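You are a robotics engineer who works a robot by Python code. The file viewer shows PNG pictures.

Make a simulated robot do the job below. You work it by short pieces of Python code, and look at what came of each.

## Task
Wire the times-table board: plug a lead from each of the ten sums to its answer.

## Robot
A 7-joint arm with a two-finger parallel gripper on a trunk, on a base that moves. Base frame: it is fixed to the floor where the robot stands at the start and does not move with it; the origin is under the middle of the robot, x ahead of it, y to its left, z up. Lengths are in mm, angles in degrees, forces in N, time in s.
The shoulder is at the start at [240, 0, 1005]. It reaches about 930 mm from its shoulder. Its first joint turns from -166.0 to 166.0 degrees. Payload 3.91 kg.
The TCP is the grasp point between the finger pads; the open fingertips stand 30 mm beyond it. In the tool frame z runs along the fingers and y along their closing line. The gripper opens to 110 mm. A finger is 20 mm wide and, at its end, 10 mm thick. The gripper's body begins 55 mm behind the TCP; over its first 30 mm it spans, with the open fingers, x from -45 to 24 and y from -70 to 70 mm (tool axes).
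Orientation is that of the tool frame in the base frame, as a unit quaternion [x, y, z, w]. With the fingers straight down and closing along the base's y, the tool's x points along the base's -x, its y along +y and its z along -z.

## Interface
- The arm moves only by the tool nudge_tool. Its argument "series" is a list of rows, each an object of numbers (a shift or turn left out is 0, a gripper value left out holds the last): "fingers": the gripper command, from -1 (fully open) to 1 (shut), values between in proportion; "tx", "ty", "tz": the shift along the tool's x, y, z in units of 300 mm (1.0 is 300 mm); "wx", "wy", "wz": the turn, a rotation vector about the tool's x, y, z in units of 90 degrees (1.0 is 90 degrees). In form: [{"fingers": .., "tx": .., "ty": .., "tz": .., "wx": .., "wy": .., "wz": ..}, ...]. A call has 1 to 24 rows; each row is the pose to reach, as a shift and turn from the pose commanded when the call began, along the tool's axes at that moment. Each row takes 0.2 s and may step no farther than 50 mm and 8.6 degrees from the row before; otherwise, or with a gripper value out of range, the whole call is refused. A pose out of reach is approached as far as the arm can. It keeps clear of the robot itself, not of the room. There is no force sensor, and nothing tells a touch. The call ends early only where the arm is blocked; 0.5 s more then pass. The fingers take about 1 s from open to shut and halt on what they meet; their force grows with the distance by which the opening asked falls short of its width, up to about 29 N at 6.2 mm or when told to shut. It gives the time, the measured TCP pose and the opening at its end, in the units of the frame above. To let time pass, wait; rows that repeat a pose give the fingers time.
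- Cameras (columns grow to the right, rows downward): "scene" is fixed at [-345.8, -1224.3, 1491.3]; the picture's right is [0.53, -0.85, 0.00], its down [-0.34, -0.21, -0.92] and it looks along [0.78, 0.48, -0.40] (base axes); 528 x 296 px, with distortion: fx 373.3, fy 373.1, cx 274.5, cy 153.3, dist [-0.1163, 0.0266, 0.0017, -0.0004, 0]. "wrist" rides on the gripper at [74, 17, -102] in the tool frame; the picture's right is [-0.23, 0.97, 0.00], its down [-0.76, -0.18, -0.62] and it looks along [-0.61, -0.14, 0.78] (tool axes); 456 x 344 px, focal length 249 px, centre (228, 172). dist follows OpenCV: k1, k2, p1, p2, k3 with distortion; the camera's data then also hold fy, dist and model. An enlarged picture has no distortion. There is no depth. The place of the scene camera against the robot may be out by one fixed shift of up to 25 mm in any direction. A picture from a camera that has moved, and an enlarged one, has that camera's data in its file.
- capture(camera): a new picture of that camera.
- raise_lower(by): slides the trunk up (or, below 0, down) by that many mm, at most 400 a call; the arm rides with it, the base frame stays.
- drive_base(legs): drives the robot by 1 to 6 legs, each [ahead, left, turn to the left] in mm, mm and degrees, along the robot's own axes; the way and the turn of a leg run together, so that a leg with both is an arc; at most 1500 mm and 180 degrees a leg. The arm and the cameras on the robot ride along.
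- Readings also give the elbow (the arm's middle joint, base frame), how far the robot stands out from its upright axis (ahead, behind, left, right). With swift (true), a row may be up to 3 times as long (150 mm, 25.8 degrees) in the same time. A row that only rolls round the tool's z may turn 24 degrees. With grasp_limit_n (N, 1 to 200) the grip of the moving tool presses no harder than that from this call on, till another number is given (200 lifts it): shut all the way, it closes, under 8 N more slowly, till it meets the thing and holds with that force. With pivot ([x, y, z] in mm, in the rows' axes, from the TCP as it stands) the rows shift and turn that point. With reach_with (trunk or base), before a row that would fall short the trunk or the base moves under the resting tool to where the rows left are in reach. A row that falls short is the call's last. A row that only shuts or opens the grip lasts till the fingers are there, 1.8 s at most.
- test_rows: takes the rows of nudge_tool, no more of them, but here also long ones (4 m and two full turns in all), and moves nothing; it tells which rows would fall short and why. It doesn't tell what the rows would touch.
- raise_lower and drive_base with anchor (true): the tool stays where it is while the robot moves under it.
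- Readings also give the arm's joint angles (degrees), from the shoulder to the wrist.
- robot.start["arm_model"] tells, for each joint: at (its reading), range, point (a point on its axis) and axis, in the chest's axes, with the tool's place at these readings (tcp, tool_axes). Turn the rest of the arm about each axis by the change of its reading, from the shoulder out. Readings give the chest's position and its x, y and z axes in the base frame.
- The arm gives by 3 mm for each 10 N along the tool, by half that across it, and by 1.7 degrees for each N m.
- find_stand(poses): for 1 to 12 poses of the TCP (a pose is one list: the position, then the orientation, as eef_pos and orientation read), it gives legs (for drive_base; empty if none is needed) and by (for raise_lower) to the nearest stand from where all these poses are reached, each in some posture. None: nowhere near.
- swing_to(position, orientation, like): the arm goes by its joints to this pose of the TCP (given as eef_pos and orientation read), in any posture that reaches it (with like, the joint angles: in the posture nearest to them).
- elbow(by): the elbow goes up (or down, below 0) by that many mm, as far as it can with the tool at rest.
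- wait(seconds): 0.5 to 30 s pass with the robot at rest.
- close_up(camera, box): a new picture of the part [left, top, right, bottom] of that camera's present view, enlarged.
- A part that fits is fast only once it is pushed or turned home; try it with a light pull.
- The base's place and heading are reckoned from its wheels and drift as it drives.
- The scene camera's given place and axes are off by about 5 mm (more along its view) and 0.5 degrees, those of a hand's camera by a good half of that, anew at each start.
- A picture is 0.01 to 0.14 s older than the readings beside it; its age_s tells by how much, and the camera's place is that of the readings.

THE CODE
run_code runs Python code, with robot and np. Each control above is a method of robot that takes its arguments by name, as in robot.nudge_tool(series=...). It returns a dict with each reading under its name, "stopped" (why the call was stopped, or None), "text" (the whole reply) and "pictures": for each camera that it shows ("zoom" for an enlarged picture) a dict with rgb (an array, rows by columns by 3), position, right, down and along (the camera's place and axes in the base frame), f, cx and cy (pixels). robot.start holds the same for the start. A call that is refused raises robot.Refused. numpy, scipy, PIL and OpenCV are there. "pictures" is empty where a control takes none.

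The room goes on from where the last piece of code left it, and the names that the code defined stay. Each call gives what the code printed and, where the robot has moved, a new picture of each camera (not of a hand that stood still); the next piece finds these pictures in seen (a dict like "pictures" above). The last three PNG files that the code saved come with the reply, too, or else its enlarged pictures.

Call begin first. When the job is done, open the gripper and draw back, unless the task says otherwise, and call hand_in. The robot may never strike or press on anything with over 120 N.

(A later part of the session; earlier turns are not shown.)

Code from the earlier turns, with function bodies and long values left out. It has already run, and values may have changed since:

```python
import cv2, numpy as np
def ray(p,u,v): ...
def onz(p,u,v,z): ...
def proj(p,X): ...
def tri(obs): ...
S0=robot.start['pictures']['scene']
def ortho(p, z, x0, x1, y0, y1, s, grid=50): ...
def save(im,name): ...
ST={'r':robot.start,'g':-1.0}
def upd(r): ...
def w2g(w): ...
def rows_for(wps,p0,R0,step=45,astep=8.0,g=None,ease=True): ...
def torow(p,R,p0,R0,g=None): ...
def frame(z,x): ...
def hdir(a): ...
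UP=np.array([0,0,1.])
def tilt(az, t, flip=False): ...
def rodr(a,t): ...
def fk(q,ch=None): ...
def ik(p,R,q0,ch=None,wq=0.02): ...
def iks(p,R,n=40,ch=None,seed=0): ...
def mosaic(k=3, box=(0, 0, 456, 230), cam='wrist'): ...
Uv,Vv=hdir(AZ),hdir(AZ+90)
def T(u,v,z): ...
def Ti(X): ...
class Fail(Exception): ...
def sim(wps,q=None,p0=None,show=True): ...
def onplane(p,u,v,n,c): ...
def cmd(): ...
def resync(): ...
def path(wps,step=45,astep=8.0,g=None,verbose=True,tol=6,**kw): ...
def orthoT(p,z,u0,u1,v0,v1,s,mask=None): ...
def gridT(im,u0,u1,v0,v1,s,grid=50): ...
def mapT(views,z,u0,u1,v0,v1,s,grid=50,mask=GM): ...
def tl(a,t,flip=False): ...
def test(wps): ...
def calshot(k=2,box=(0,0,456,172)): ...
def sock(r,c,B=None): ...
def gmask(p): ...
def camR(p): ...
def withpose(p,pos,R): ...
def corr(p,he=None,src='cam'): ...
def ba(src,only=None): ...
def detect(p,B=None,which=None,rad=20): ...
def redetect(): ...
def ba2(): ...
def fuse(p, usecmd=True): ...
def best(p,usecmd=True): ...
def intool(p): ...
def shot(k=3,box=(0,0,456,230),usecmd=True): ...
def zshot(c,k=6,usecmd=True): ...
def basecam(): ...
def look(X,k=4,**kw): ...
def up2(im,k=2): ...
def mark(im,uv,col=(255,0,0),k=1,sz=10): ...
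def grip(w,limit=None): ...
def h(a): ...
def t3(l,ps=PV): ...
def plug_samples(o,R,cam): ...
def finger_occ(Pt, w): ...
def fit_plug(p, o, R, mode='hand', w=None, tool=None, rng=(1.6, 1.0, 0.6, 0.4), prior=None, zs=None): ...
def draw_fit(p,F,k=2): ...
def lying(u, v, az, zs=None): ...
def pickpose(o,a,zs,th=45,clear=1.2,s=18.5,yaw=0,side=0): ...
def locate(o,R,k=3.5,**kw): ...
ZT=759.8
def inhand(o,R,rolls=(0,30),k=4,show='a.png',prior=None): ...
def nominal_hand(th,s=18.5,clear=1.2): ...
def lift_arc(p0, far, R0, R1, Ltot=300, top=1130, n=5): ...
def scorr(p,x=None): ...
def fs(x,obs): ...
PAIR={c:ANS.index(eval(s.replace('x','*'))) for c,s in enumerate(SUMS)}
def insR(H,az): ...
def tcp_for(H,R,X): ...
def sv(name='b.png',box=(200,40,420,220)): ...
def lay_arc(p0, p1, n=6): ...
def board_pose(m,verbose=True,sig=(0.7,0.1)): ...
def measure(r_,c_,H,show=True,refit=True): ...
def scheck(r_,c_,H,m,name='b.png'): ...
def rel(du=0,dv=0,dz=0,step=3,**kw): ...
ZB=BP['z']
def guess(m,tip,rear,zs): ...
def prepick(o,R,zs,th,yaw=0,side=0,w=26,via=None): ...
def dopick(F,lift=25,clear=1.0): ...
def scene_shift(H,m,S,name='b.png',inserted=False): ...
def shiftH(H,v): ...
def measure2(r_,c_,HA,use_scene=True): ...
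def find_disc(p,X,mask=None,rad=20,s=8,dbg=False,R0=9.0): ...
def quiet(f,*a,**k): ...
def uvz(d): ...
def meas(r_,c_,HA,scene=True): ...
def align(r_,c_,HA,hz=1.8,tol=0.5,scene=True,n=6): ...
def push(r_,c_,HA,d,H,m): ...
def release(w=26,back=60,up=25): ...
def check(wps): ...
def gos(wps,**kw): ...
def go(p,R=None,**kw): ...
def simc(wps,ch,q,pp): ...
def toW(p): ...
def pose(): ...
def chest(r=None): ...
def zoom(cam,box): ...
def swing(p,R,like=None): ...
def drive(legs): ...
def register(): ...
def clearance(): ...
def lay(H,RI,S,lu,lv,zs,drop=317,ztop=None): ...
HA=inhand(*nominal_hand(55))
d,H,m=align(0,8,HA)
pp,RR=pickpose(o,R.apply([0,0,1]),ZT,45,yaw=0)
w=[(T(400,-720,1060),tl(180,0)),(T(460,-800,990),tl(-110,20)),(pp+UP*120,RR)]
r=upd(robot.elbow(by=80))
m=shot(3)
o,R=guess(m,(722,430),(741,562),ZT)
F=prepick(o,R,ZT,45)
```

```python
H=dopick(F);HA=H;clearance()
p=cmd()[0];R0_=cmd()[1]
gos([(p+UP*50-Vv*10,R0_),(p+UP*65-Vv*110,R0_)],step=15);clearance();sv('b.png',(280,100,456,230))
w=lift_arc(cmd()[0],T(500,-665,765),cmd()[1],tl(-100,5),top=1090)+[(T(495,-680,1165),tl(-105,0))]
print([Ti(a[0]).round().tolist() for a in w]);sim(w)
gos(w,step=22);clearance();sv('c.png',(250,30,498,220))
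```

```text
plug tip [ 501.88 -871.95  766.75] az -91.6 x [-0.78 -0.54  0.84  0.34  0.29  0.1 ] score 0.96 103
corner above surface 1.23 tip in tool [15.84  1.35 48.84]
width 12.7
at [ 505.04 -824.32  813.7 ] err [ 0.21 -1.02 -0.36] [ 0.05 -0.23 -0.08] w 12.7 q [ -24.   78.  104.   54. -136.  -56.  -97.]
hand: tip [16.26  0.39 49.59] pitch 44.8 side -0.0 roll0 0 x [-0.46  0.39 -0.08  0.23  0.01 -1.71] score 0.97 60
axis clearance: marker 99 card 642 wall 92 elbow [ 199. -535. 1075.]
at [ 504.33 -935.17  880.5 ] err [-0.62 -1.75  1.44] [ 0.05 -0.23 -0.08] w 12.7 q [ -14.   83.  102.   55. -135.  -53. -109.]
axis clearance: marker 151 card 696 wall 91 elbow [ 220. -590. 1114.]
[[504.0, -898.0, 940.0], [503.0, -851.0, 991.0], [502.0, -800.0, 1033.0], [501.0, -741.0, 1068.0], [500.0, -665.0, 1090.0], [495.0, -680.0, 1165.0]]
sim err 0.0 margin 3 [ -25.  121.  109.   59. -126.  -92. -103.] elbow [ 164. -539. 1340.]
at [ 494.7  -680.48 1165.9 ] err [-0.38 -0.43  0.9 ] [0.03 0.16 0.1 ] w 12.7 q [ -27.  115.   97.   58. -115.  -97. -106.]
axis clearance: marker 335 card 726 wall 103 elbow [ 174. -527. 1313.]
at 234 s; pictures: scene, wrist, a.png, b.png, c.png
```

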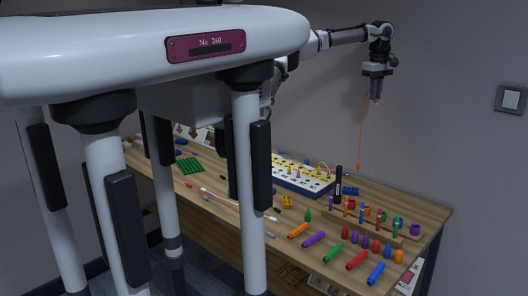

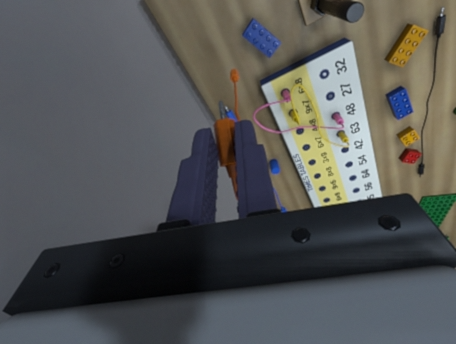

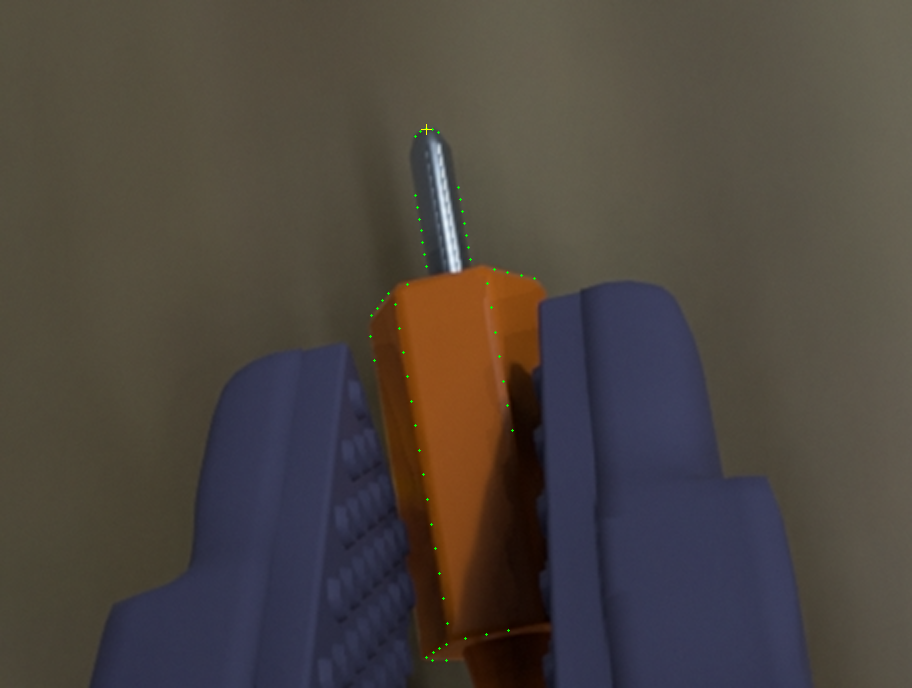

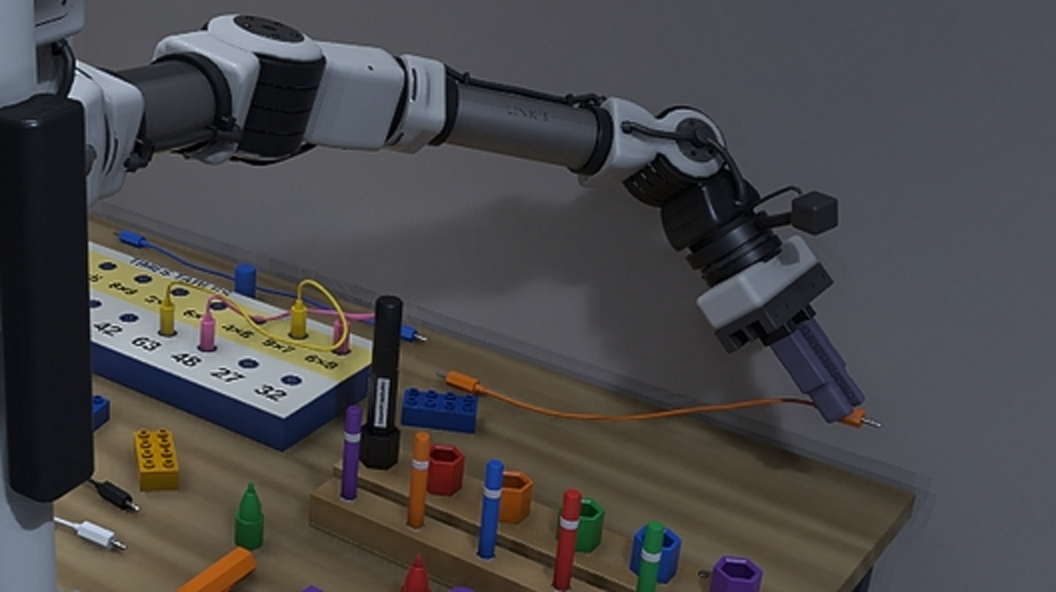

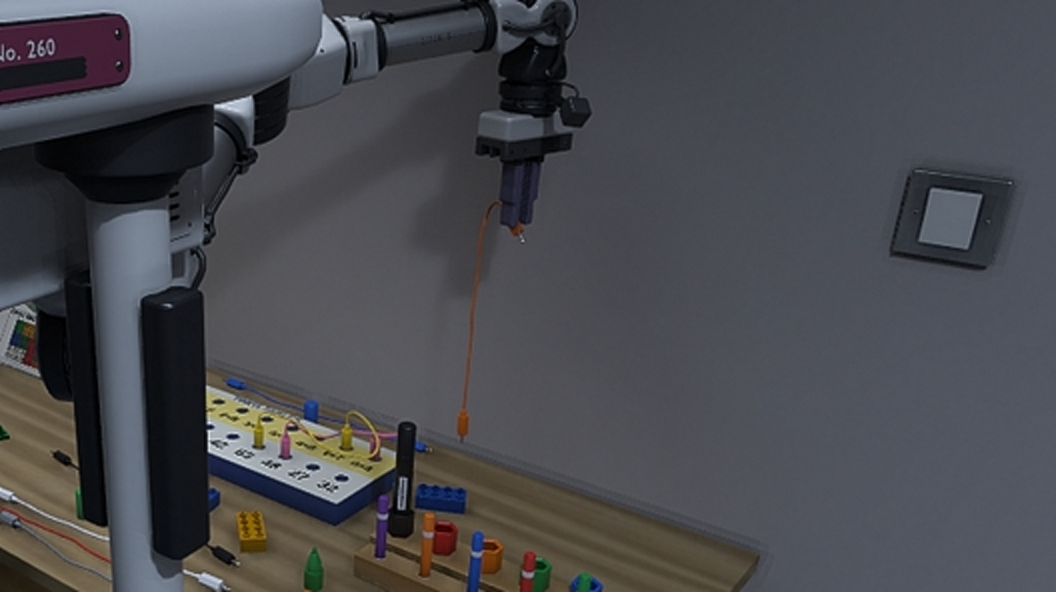

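```python
RI=insR(H,0)
w=[(T(480,-680,1240),tl(-125,-10)),(T(420,-480,1245),tl(180,-30)),(T(355,-290,1215),RI),(T(347,-235,1185),RI),(T(345,-222,1165),RI)]
sim(w);gos(w[:4],step=25,astep=6);gos(w[4:],step=10);clearance()
S=sock(1,PAIR[7]);lay(H,RI,S,345,-222,ZB);clearance();sv('c.png',(255,135,375,205))
```

```text
sim err 0.0 margin 1 [-95.  92.  71.  90. -96. -64.   5.] elbow [-135. -288. 1192.]
at [ 348.39 -235.6  1187.2 ] err [ 1.28 -0.81  2.2 ] [-0.2  -0.01  0.04] w 12.7 q [-90.  85.  60.  90. -87. -75.   3.]
at [ 345.8  -224.26 1166.4 ] err [ 0.44 -2.36  1.4 ] [-0.15 -0.01 -0.06] w 12.7 q [-90.  83.  61.  90. -86. -74.   5.]
axis clearance: marker 517 card 392 wall 293 elbow [-111. -288. 1141.]
at [ 344.85 -540.44  863.2 ] err [ 1.23 -1.2  -0.83] [-0.13 -0.01  0.19] w 12.7 q [-91.  55. 102. 127. -28. -65. -39.]
axis clearance: marker 121 card 582 wall 294 elbow [-109. -357.  956.]
at 252 s; pictures: scene, wrist, c.png
```

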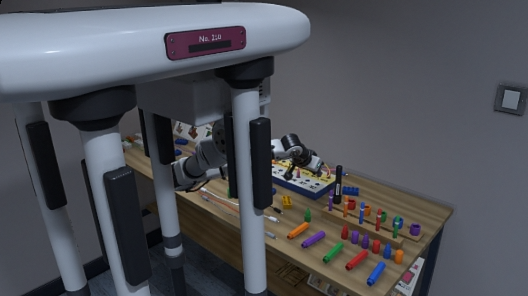

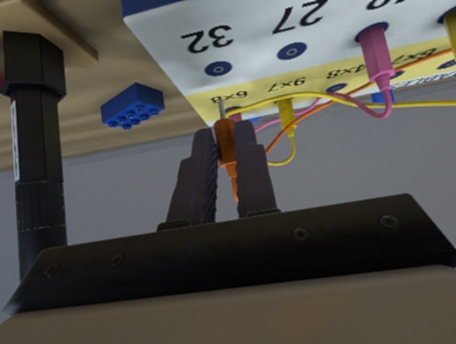

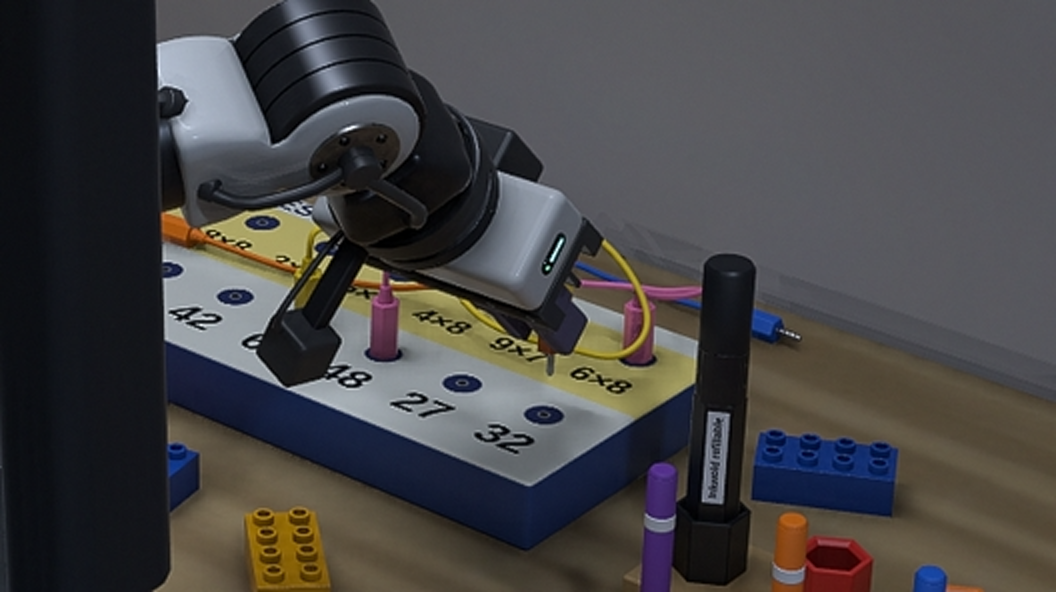

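```python
r=upd(robot.elbow(by=70));clearance()
HA=inhand(*nominal_hand(45))
d,H,m=align(1,PAIR[7],HA)
push(1,PAIR[7],HA,d,H,m);release(back=60,up=40)
w=[(T(320,-470,1020),tl(135,0)),(T(395,-320,930),tl(90,42))];sim(w);gos(w);clearance()
m=shot(3);m,_=board_pose(m);save(m['rgb'],'c.png');sv('b.png',(265,135,365,200))
```

```text
axis clearance: marker 121 card 582 wall 294 elbow [ -89. -321. 1023.]
hand: tip [16.46  0.35 49.59] pitch 47.2 side 0.3 roll0 0 x [-0.68  0.27  0.37 -2.25 -0.34 -1.18] score 0.87 61
  [ 0.07 -2.26 21.42] | board fit n 6 | hand [16.41  0.3  49.86] 0.85 lean [-2.7  0. ] target seen True | pin 0.3 54.0 body -0.2 31.0 -> along sight 0.5 | lag -0.3
  [ 0.48 -0.5   5.13] | board fit n 5 | hand [16.28  0.18 49.95] 0.86 lean [-2.  -0.3] target seen True | pin -0.05 60.0 body -0.65 31.0 -> along sight 0.33 | lag -0.2
  [-0.48 -0.4   2.03] | board fit n 5 | hand [16.54  0.22 50.13] 0.83 lean [-2.7 -0.1] target seen True | pin 0.6 55.0 body -0.15 31.0 -> along sight 1.0 | lag 0.4
  [0.08 0.23 1.92] | board fit n 5 | hand [16.7   0.3  49.91] 0.79 lean [-3.4  0.1] target seen True | pin 0.75 55.0 body -0.25 30.0 -> along sight 1.16 | lag 0.4
  [ 0.21 -0.04 -3.93] | board fit n 3 | hand [16.13  0.16 49.96] 0.8 lean [-1.1 -0.7] target seen True |  | lag 2.1
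  [-0.37  0.09 -8.94] | board fit n 3 | hand [16.6   0.3  49.48] 0.58 lean [-2.1 -0.2] target seen True |  | lag 4.0
  [ -0.51   0.41 -13.99] | board fit n 2 | hand [16.88  0.54 49.18] 0.51 lean [-1.9  0.2] target seen False |  | lag 4.2
  [ -0.54   0.41 -14.03] | board fit n 2 | hand [16.94  0.54 49.11] 0.52 lean [-2.1  0.2] target seen False |  | lag 5.6
  [ -0.67   0.27 -13.76] | board fit n 2 | hand [16.64  0.51 49.41] 0.46 lean [-1.9  0.2] target seen False |  | lag -1.0
home depth -14.03 after pull -13.76
width 25.9
sim err 0.0 margin 13 [-58. 101. 116.  87. -66. -86.  57.] elbow [  77. -360. 1225.]
at [ 396.06 -320.63  931.3 ] err [ 0.95 -0.79  1.3 ] [ 0.18  0.14 -0.31] w 25.9 q [-57. 103. 118.  88. -67. -84.  57.]
axis clearance: marker 260 card 396 wall 204 elbow [  80. -364. 1234.]
board fit n 11 dx [-0.5  -0.84 -0.21  0.04  0.01 -0.  ] rms px 0.15
at 266 s; pictures: scene, wrist, a.png, c.png, b.png
```

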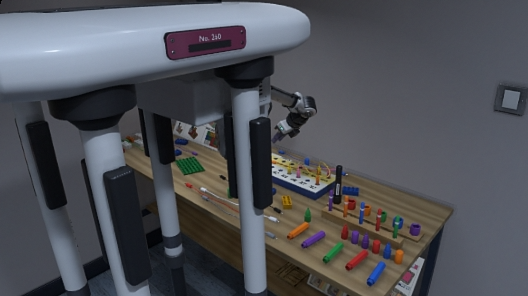

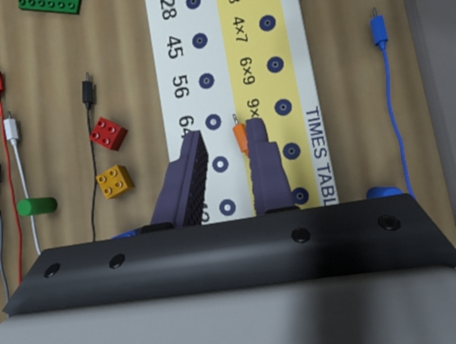

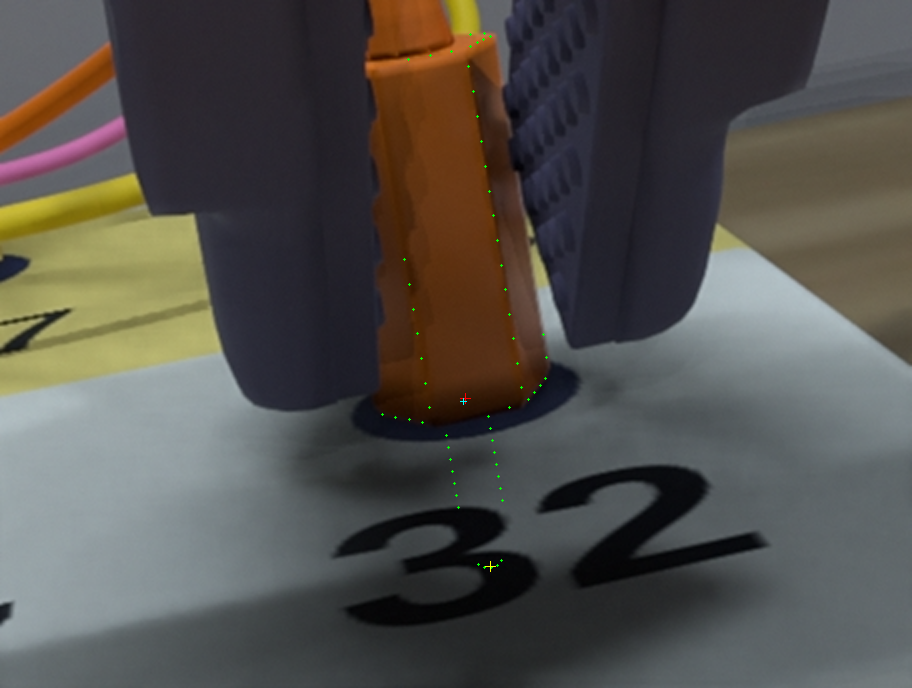

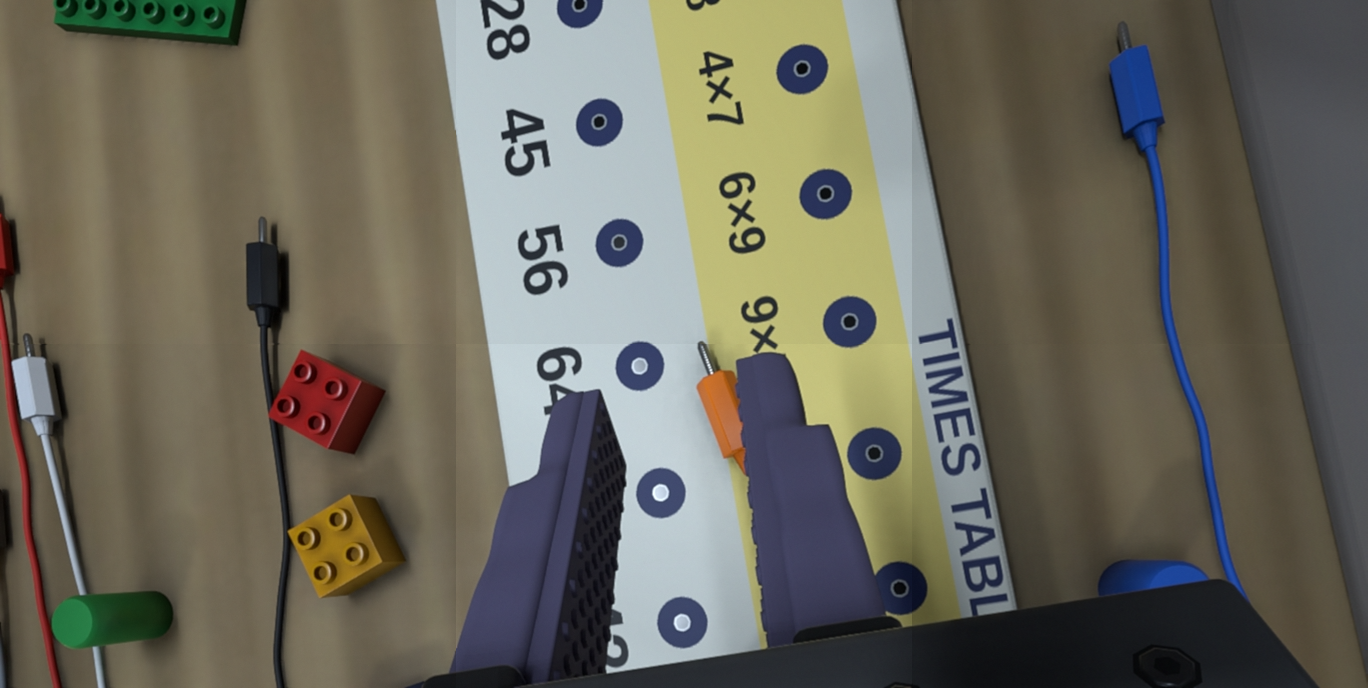

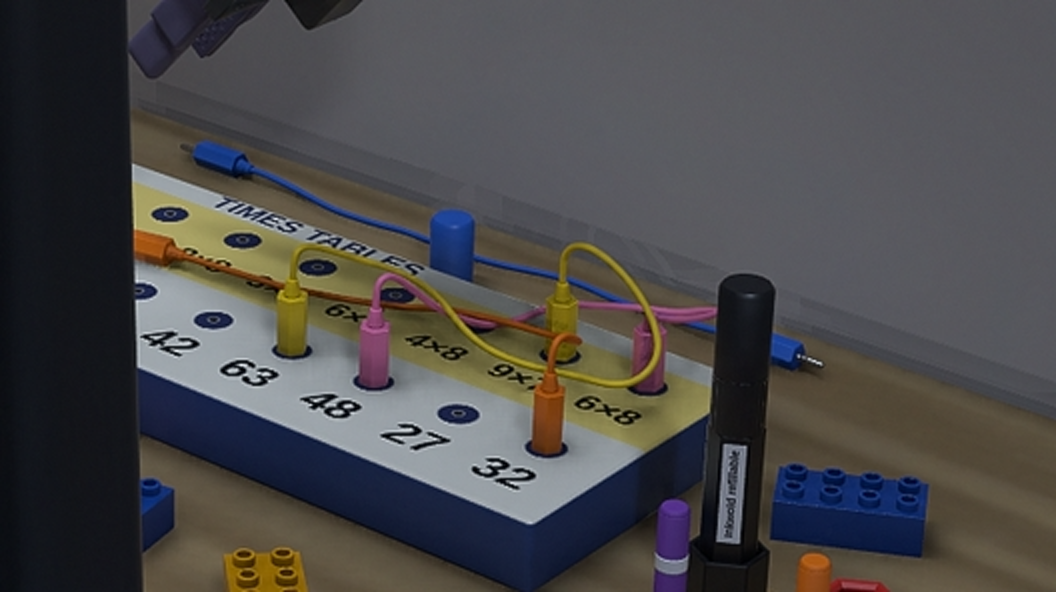

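```python
o,R=guess(m,(701,342),(746,476),ZB)
F=prepick(o,R,ZB,48)
assert F['score']>0.6
H=dopick(F);HA=H
RI=insR(H,-90);S=sock(0,7)
w=[(T(398,-345,940),tl(95,35)),(T(410,-390,975),tl(90,0)),(T(440,-420,965),RI)]
sim(w);gos(w,step=25,astep=6);sv('b.png',(255,115,385,205))
```

```text
guess [ 393.68 -255.21  801.62] 98.0 len 50.1
plug tip [ 393.55 -253.74  801.62] az 101.2 x [ 0.88  1.49 -0.02  0.12  0.13  3.14] score 0.82 92
plug tip [ 393.81 -254.35  802.24] az 100.6 x [ 0.02 -0.65  0.73 -0.47  0.42 -0.56] score 0.78 103
corner above surface 1.27 tip in tool [15.49 -0.27 51.11]
width 13.1
at [ 403.75 -299.99  849.2 ] err [0.77 0.48 0.41] [ 0.27  0.1  -0.07] w 13.1 q [-48.  92. 124.  71. -64. -87.  49.]
hand: tip [15.35  0.27 52.35] pitch 42.9 side 0.3 roll0 0 x [-0.52  0.2   1.51 -0.93 -0.26 -1.42] score 0.93 63
sim err 0.0 margin 19 [ -56.   82.   83.   49. -121.  -96.   96.] elbow [  90. -369. 1122.]
at [ 440.84 -421.4   964.9 ] err [ 0.61 -1.52 -0.1 ] [-0.35  0.13 -0.36] w 13.1 q [ -56.   83.   84.   49. -124.  -96.   96.]
at 276 s; pictures: scene, wrist, a.png, b.png
```

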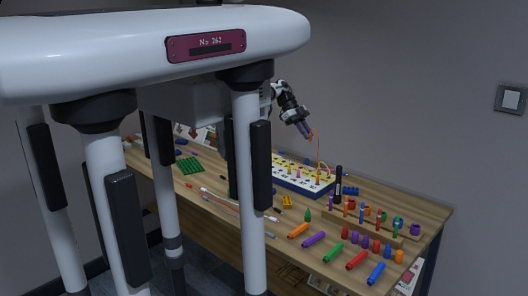

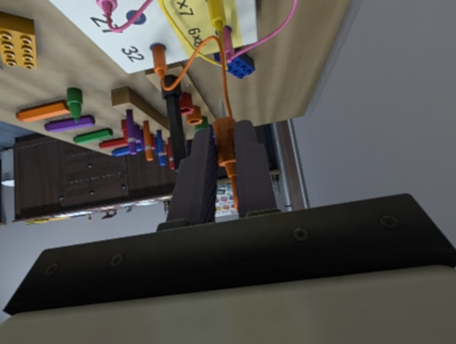

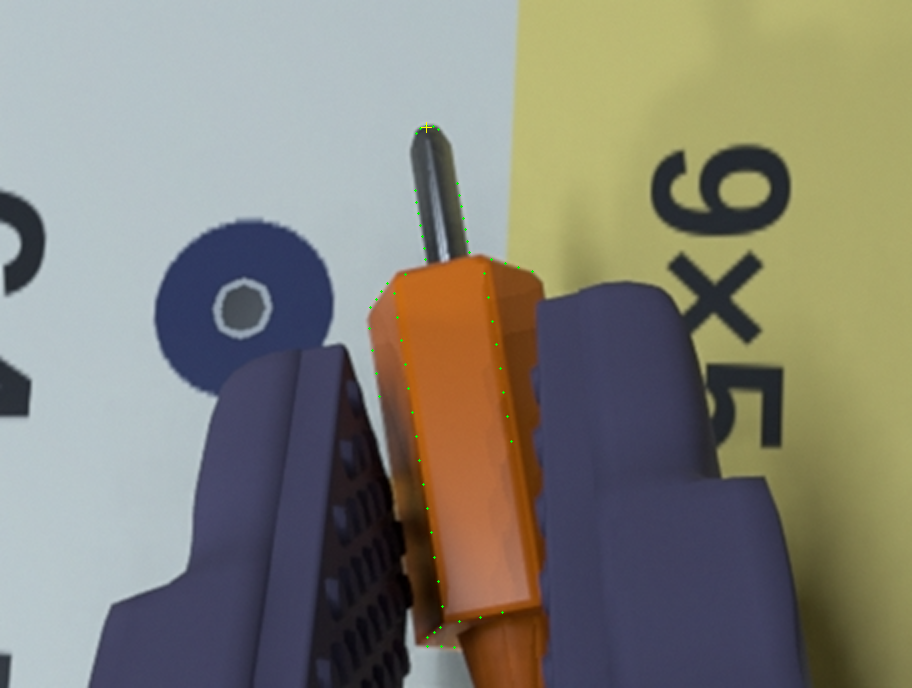

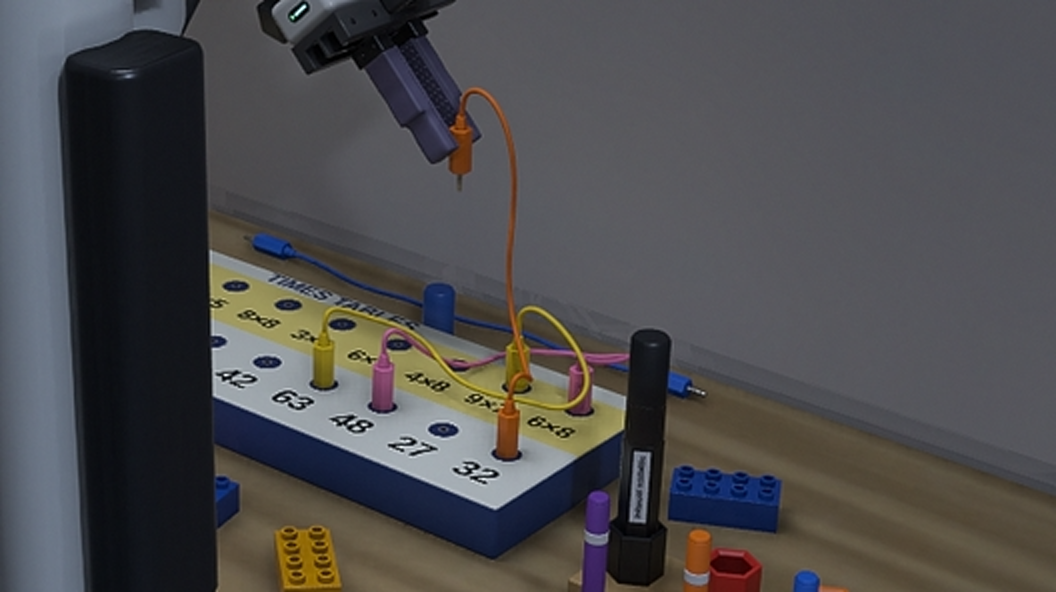

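```python
gos([(tcp_for(H,RI,S+UP*65+Uv*12),RI),(tcp_for(H,RI,S+UP*22),RI)],step=14);sv('b.png',(265,135,365,200))
def sockview(S,name='c.png',k=3):
    z=look(S+UP*8,k);im=up2(z['rgb'])
    an=np.radians(np.arange(0,360,20));ring=np.stack([np.cos(an),np.sin(an),0*an],1)*7.2
    mark(im,proj(z,S+ring),(255,0,0),2,3);save(im[::-1,::-1],name)
sockview(S)
```

```text
at [ 445.17 -421.23  865.6 ] err [ 1.49 -0.14 -0.57] [-0.03 -0.01 -0.23] w 13.1 q [ -52.   76.   87.   40. -120.  -92.  105.]
at 279 s; pictures: scene, wrist, b.png, c.png
```

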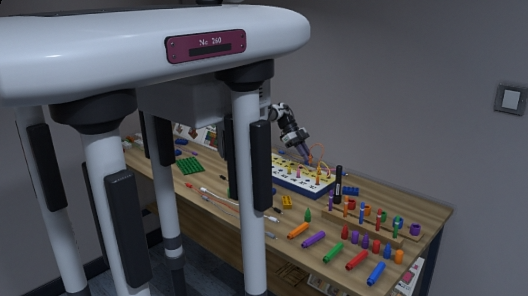

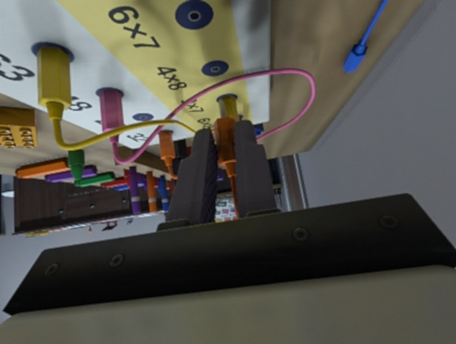

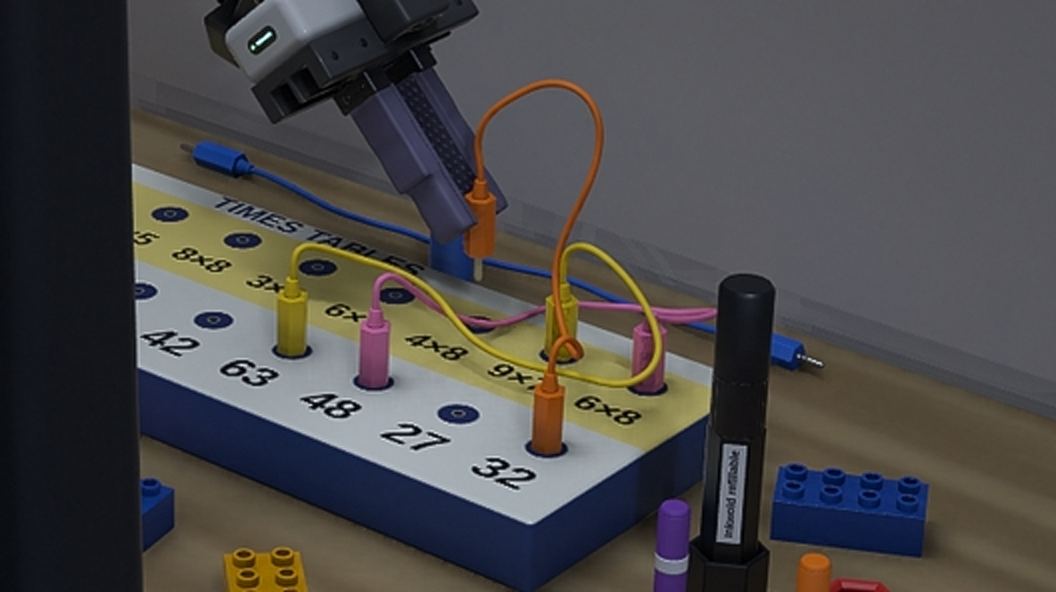

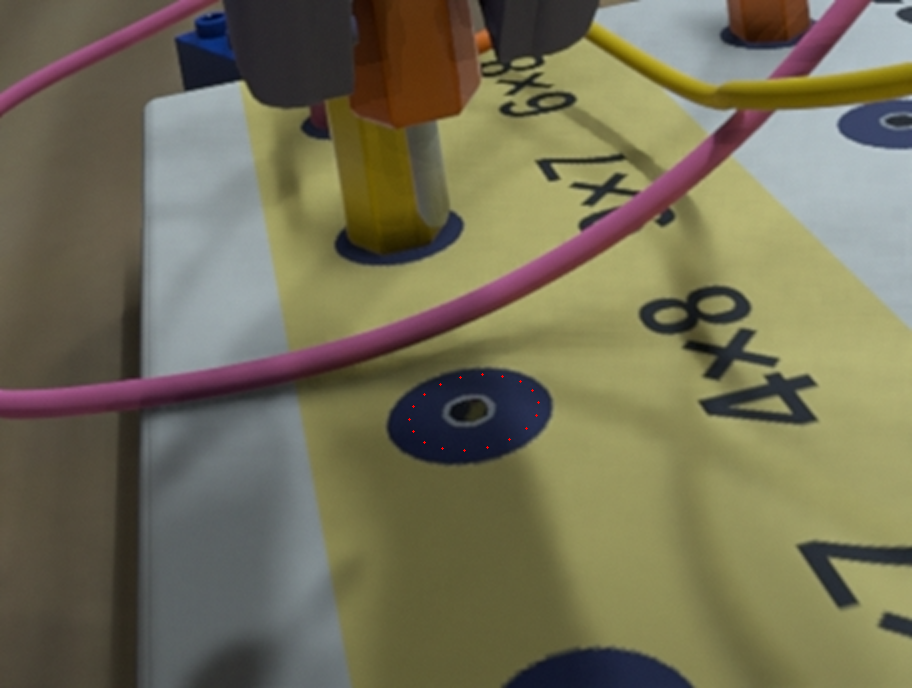

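```python
HA=inhand(*nominal_hand(48))
d,H,m=align(0,7,HA)
push(0,7,HA,d,H,m);release()
sv('b.png',(265,135,365,200))
go(T(400,-540,1000),tl(90,30));m=shot(3);m,_=board_pose(m);save(m['rgb'],'c.png')
```

```text
hand: tip [16.21  0.47 50.85] pitch 44.9 side 0.3 roll0 0 x [-0.01  0.39  0.35 -2.91 -0.35 -1.48] score 0.93 63
  [ 0.43  0.78 22.57] | board fit n 5 | hand [16.13  0.43 51.11] 0.91 lean [0.1 2.1] target seen True | pin 0.25 53.0 body -0.1 34.0 -> along sight 0.3 | lag 0.2
  [-0.51 -0.15  5.27] | board fit n 3 | hand [15.96  0.28 51.29] 0.82 lean [-0.4  0.5] target seen True | pin 0.2 20.0 body 0.05 35.0 -> along sight 0.23 | lag 0.5
  [-0.5  -0.47  1.35] | board fit n 3 | hand [15.93  0.27 51.26] 0.89 lean [-0.4  0.6] target seen True | pin 0.25 21.0 body -0.1 35.0 -> along sight 0.23 | lag -0.0
  [ 0.52 -0.3   1.84] | board fit n 3 | hand [16.15  0.33 51.06] 0.87 lean [-0.3  1.2] target seen True | pin 0.3 19.0 body 0.1 37.0 -> along sight 0.38 | lag 0.0
  [-0.13 -0.16  2.02] | board fit n 3 | hand [16.53  0.35 50.99] 0.83 lean [-0.1  2.5] target seen True | pin 0.65 21.0 body 0.15 33.0 -> along sight 0.68 | lag 0.4
  [-0.01 -0.35 -4.46] | board fit n 3 | hand [15.52  0.26 51.62] 0.79 lean [-0.  -0.1] target seen True |  | lag 1.7
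  [ 0.    0.47 -9.15] | board fit n 2 | hand [16.12  0.33 50.94] 0.6 lean [-0.1  1.3] target seen False |  | lag 3.8
  [  0.12   0.37 -14.01] | board fit n 2 | hand [16.32  0.46 50.82] 0.53 lean [0.1 1. ] target seen False |  | lag 4.4
  [  0.25   0.34 -13.99] | board fit n 2 | hand [16.35  0.6  50.75] 0.51 lean [0.3 0.8] target seen False |  | lag 5.8
  [  0.27   0.42 -13.93] | board fit n 2 | hand [16.38  0.61 50.73] 0.49 lean [0.2 1.4] target seen False |  | lag -1.0
home depth -13.99 after pull -13.93
width 25.9
at [ 400.44 -540.52 1002.7 ] err [ 0.35 -0.58  2.7 ] [-0.08 -0.12 -0.01] w 25.9 q [-45. 110. 106.  96. -88. -94.  43.]
board fit n 6 dx [ 0.09 -0.17  0.05 -0.01 -0.02  0.02] rms px 0.09
at 292 s; pictures: scene, wrist, a.png, b.png, c.png
```

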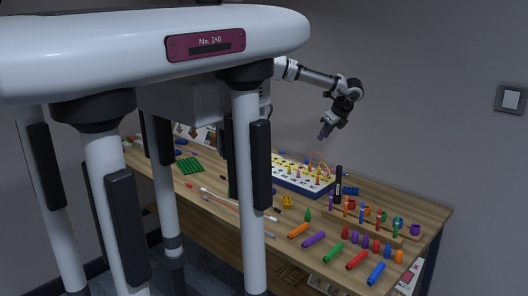

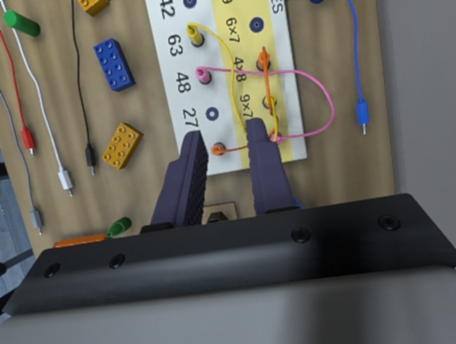

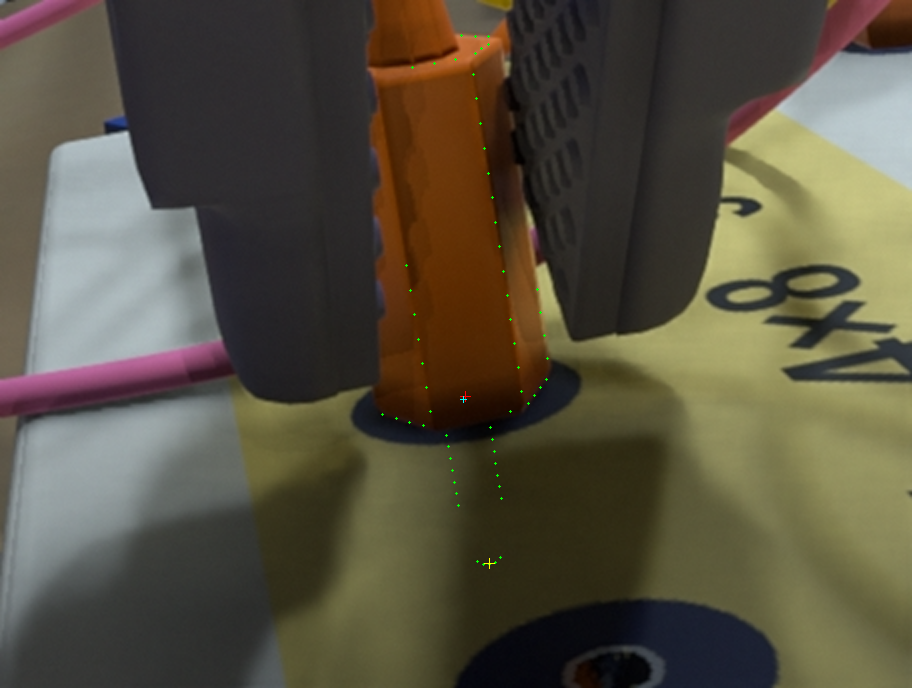

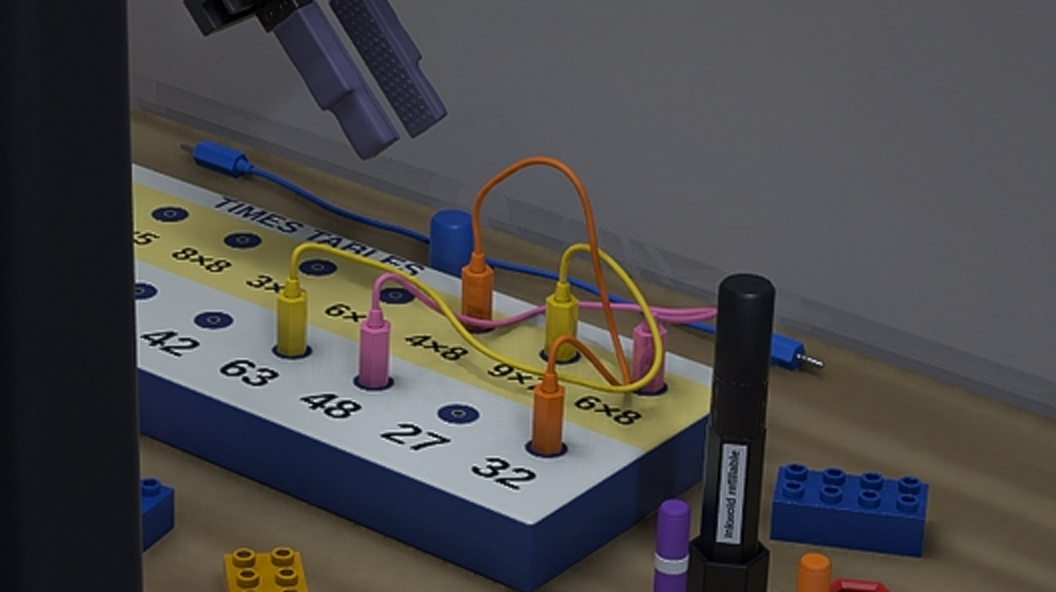

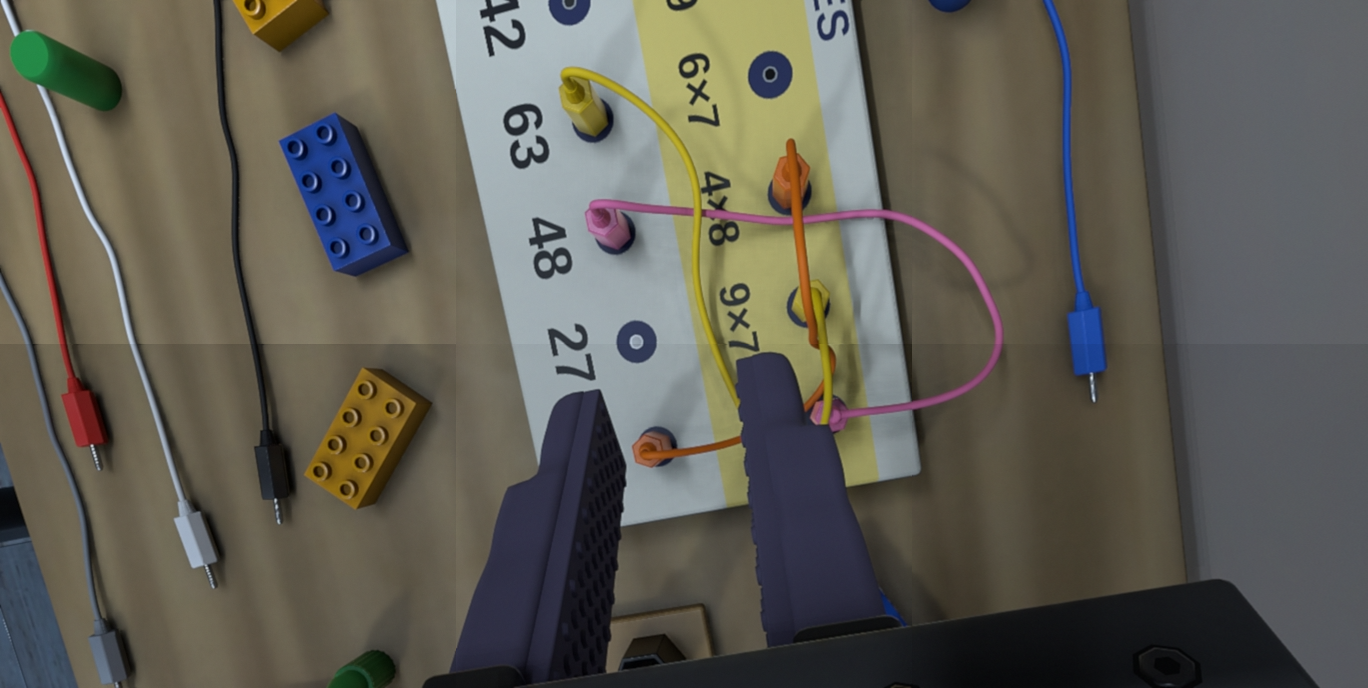

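```python
go(T(400,-620,1090),tl(90,25))
drive([[0,370,0]])
m=register();save(m['rgb'],'a.png');clearance();print(ST['r']['trunk travel left (down, up)'])
o,R=lying(570,-158,90)
pp,RR=pickpose(o,R.apply([0,0,1]),ZT,50,yaw=-28)
sim([(pp+UP*120-Uv*20,RR),(pp,RR)]);print(check([(pp+UP*120-Uv*20,RR),(pp,RR)]))
def wallgap(p,R,w):
    pts=[[sx*22,sy*58,z] for sx in(-1,1) for sy in(-1,1) for z in(-55,-100)]+[[sx*10,sy*(w/2+t),z] for sx in(-1,1) for sy in(-1,1) for t,z in((9.5,30),(14.5,2))]+[[x,y,z] for x in(65,103) for y in(2,38) for z in(-95,-130)]+[[-45,sy*17,z] for sy in(-1,1) for z in(-58,-97)]
    q=Ti(p+R.apply(pts));i=q[:,0].argmax();print('furthest toward the wall',q[i],pts[i])
    return q
q=wallgap(pp,RR,28);print(q[q[:,0]<490])
```

```text
at [ 402.28 -620.6  1090.6 ] err [ 2.16 -0.95  0.6 ] [ 0.15 -0.1  -0.06] w 25.9 q [ -39.  116.   98.   92.  -99. -100.   42.]
[129.3, -312.4, -8.2] base [-375.38 -289.06    0.  ] [832.0, 340.0, 340.0, 340.0] None
register n 12 shift [-2.46  0.34  0.  ] turn 0.1 rms 0.06
register n 12 shift [-0.  0.  0.] turn -0.0 rms 0.06
board fit n 12 dx [-0.05 -0.12 -0.2   0.02 -0.01 -0.  ] rms px 0.08
axis clearance: marker 438 card 361 wall 204 elbow [ 132.  -99. 1315.]
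[-679.0, 3.0]
sim err 0.0 margin 10 [-16.  85. 129.  53. -58. -72.  61.] elbow [ 211. -210. 1108.]
True
furthest toward the wall [ 600.3  -257.36  840.15] [22, 58, -55]
[[ 484.6  -227.87  806.44]
 [ 468.42 -258.31  835.37]
 [ 481.69 -233.34  869.08]]
at 296 s; pictures: scene, wrist, a.png
```

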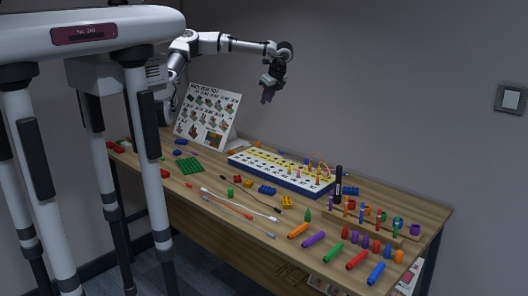

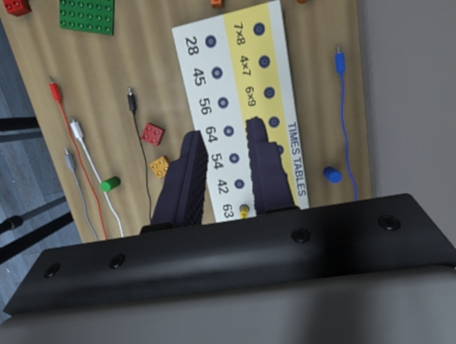

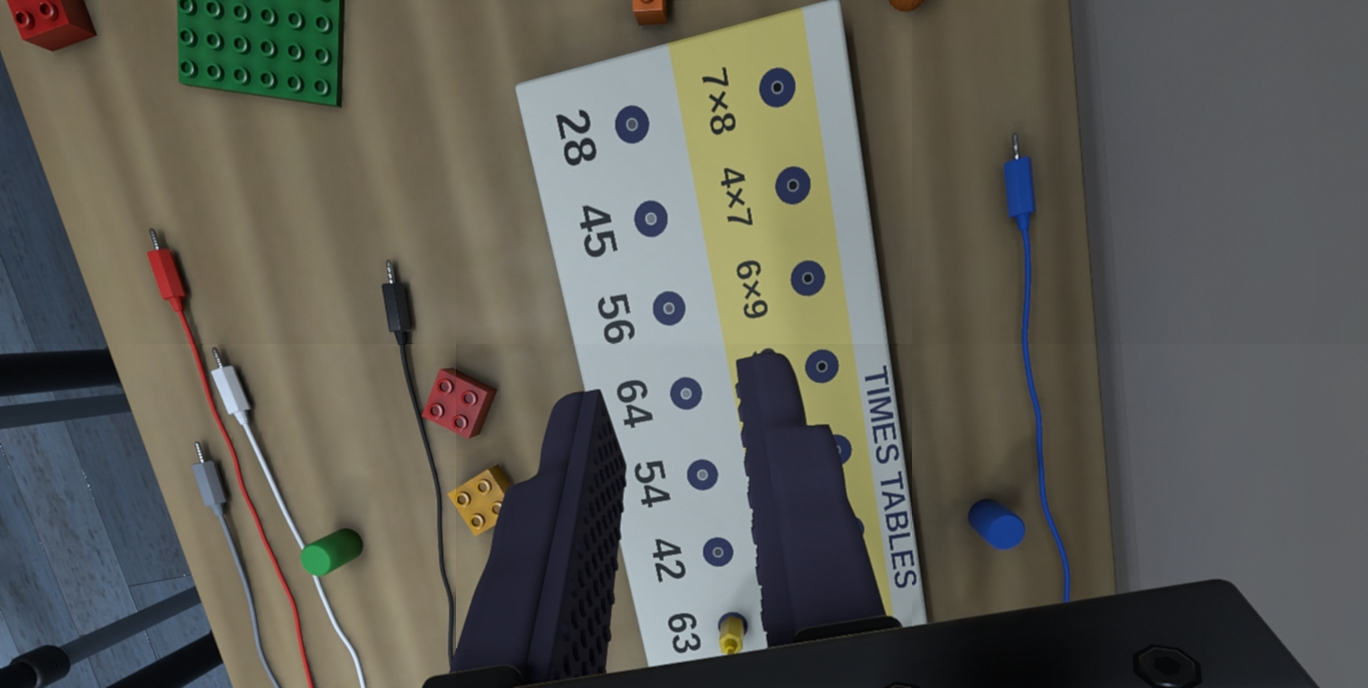

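```python
go(T(420,-480,1120),tl(-90,45,True))
Xs=onplane(scorr(S0),512,100,Uv,605+552.8);print(Ti(Xs))
zw=look(Xs,6);save(up2(zw['rgb']),'a.png')
zs=scorr(zoom('scene',[440,75,528,124.3]));save(up2(zs['rgb']),'b.png')
```

```text
at [ 419.99 -479.25 1121.4 ] err [0.1  0.74 1.4 ] [ 0.21  0.01 -0.03] w 25.9 q [ -36.   90.   75.   87. -119.  -71.   42.]
[  605.   -1100.28  1189.77]
at 299 s; pictures: scene, wrist, a.png, b.png
```

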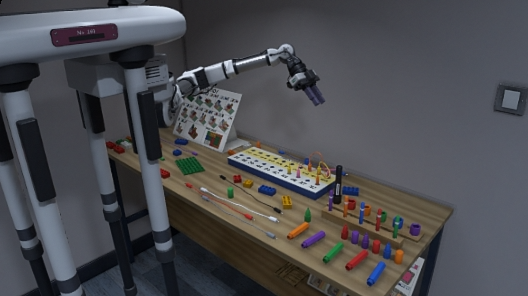

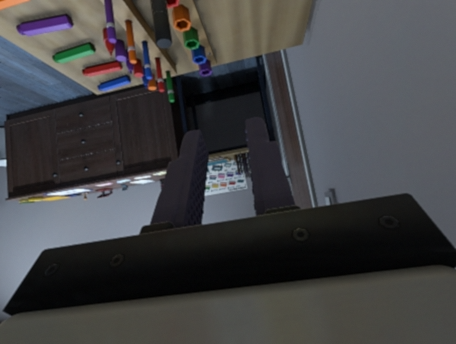

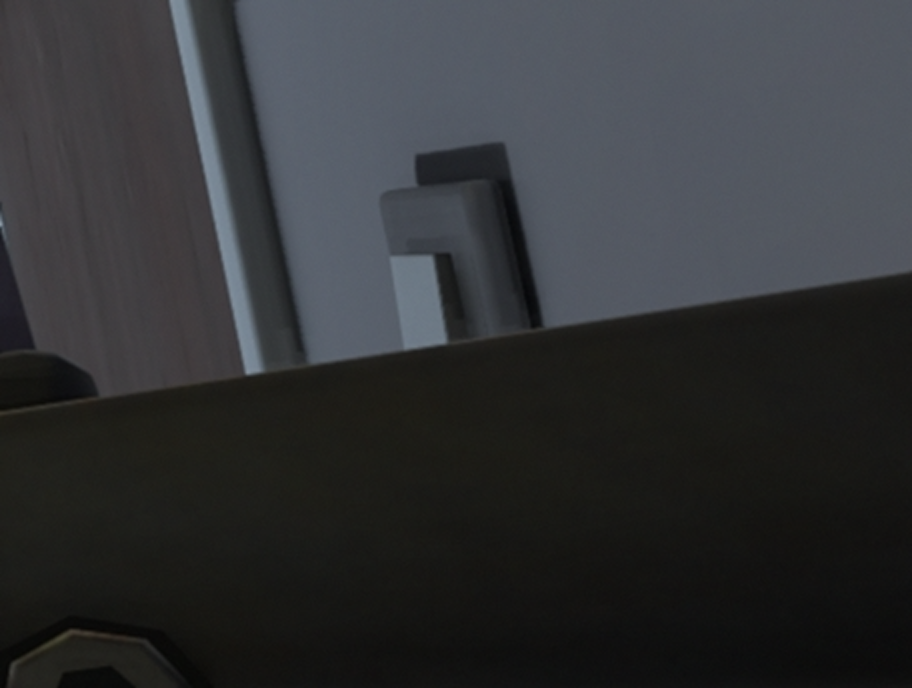

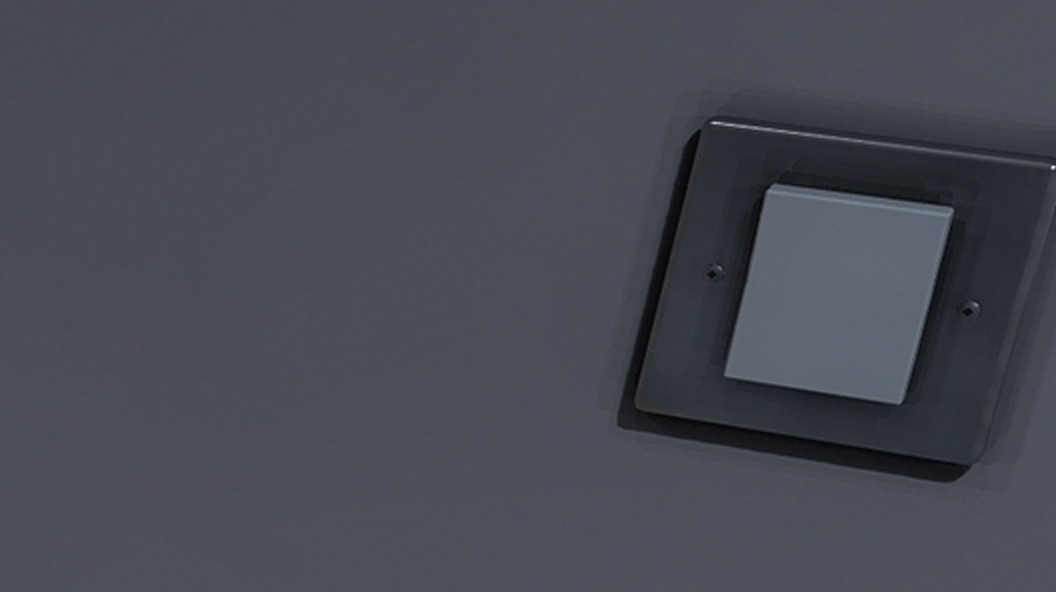

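```python
X,e=tri([(zw,*h((503,143))),(zs,*h((616,428)))]);print(Ti(X),e)
X,e=tri([(zw,*h((416,155))),(zs,*h((958,482)))]);print(Ti(X),e)
for th,yaw in [(50,-28),(55,-25),(55,-20),(50,-20),(55,-15)]:
    pp,RR=pickpose(o,R.apply([0,0,1]),ZT,th,yaw=yaw);print(th,yaw);q=wallgap(pp,RR,27);print(q[q[:,0]<484])
```

```text
[  611.66 -1050.36  1141.96] [0.75, 0.75]
[  612.09 -1135.97  1142.31] [0.29, 0.29]
50 -28
furthest toward the wall [ 600.3  -257.36  840.15] [22, 58, -55]
[[ 468.42 -258.31  835.37]
 [ 481.69 -233.34  869.08]]
55 -25
furthest toward the wall [ 600.9  -261.78  835.97] [22, 58, -55]
[[ 469.52 -269.04  825.74]
 [ 480.19 -246.17  861.78]]
55 -20
furthest toward the wall [ 606.97 -258.82  835.97] [22, 58, -55]
[[ 476.72 -277.5   825.74]]
50 -20
furthest toward the wall [ 609.27 -252.5   840.15] [22, 58, -55]
[[ 478.8  -271.79  835.37]]
55 -15
furthest toward the wall [ 612.75 -255.34  835.97] [22, 58, -55]
[]
at 299 s; pictures: none, as the robot has not moved
```

```python
o,R=guess(m,(1015,133),(1024,229),ZT)
pp,RR=pickpose(o,R.apply([0,0,1]),ZT,52,yaw=-22);q=wallgap(pp,RR,27)
w=[(T(440,-330,1050),tl(90,0)),(pp+UP*150-Uv*50,RR),(pp+UP*90-Uv*10,RR)];sim(w);gos(w);clearance()
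F=prepick(o,R,ZT,52,yaw=-22,w=27);sv('b.png',(230,100,362,190))
```

```text
guess [ 567.45 -160.28  766.04] 89.3 len 49.2
furthest toward the wall [ 602.34 -259.07  838.55] [22, 58, -55]
sim err 0.0 margin 18 [-18.  94. 126.  63. -62. -82.  59.] elbow [ 210. -196. 1169.]
at [ 551.36 -207.9   878.  ] err [1.23 1.14 0.65] [-0.33  0.04  0.18] w 25.9 q [-19.  95. 125.  64. -62. -83.  59.]
axis clearance: marker 344 card 277 wall 65 elbow [ 210. -191. 1164.]
plug tip [ 567.85 -158.51  766.16] az 89.5 x [0.72 1.68 0.12 0.01 0.01 0.21] score 0.76 99
at 305 s; pictures: scene, wrist, a.png, b.png
```

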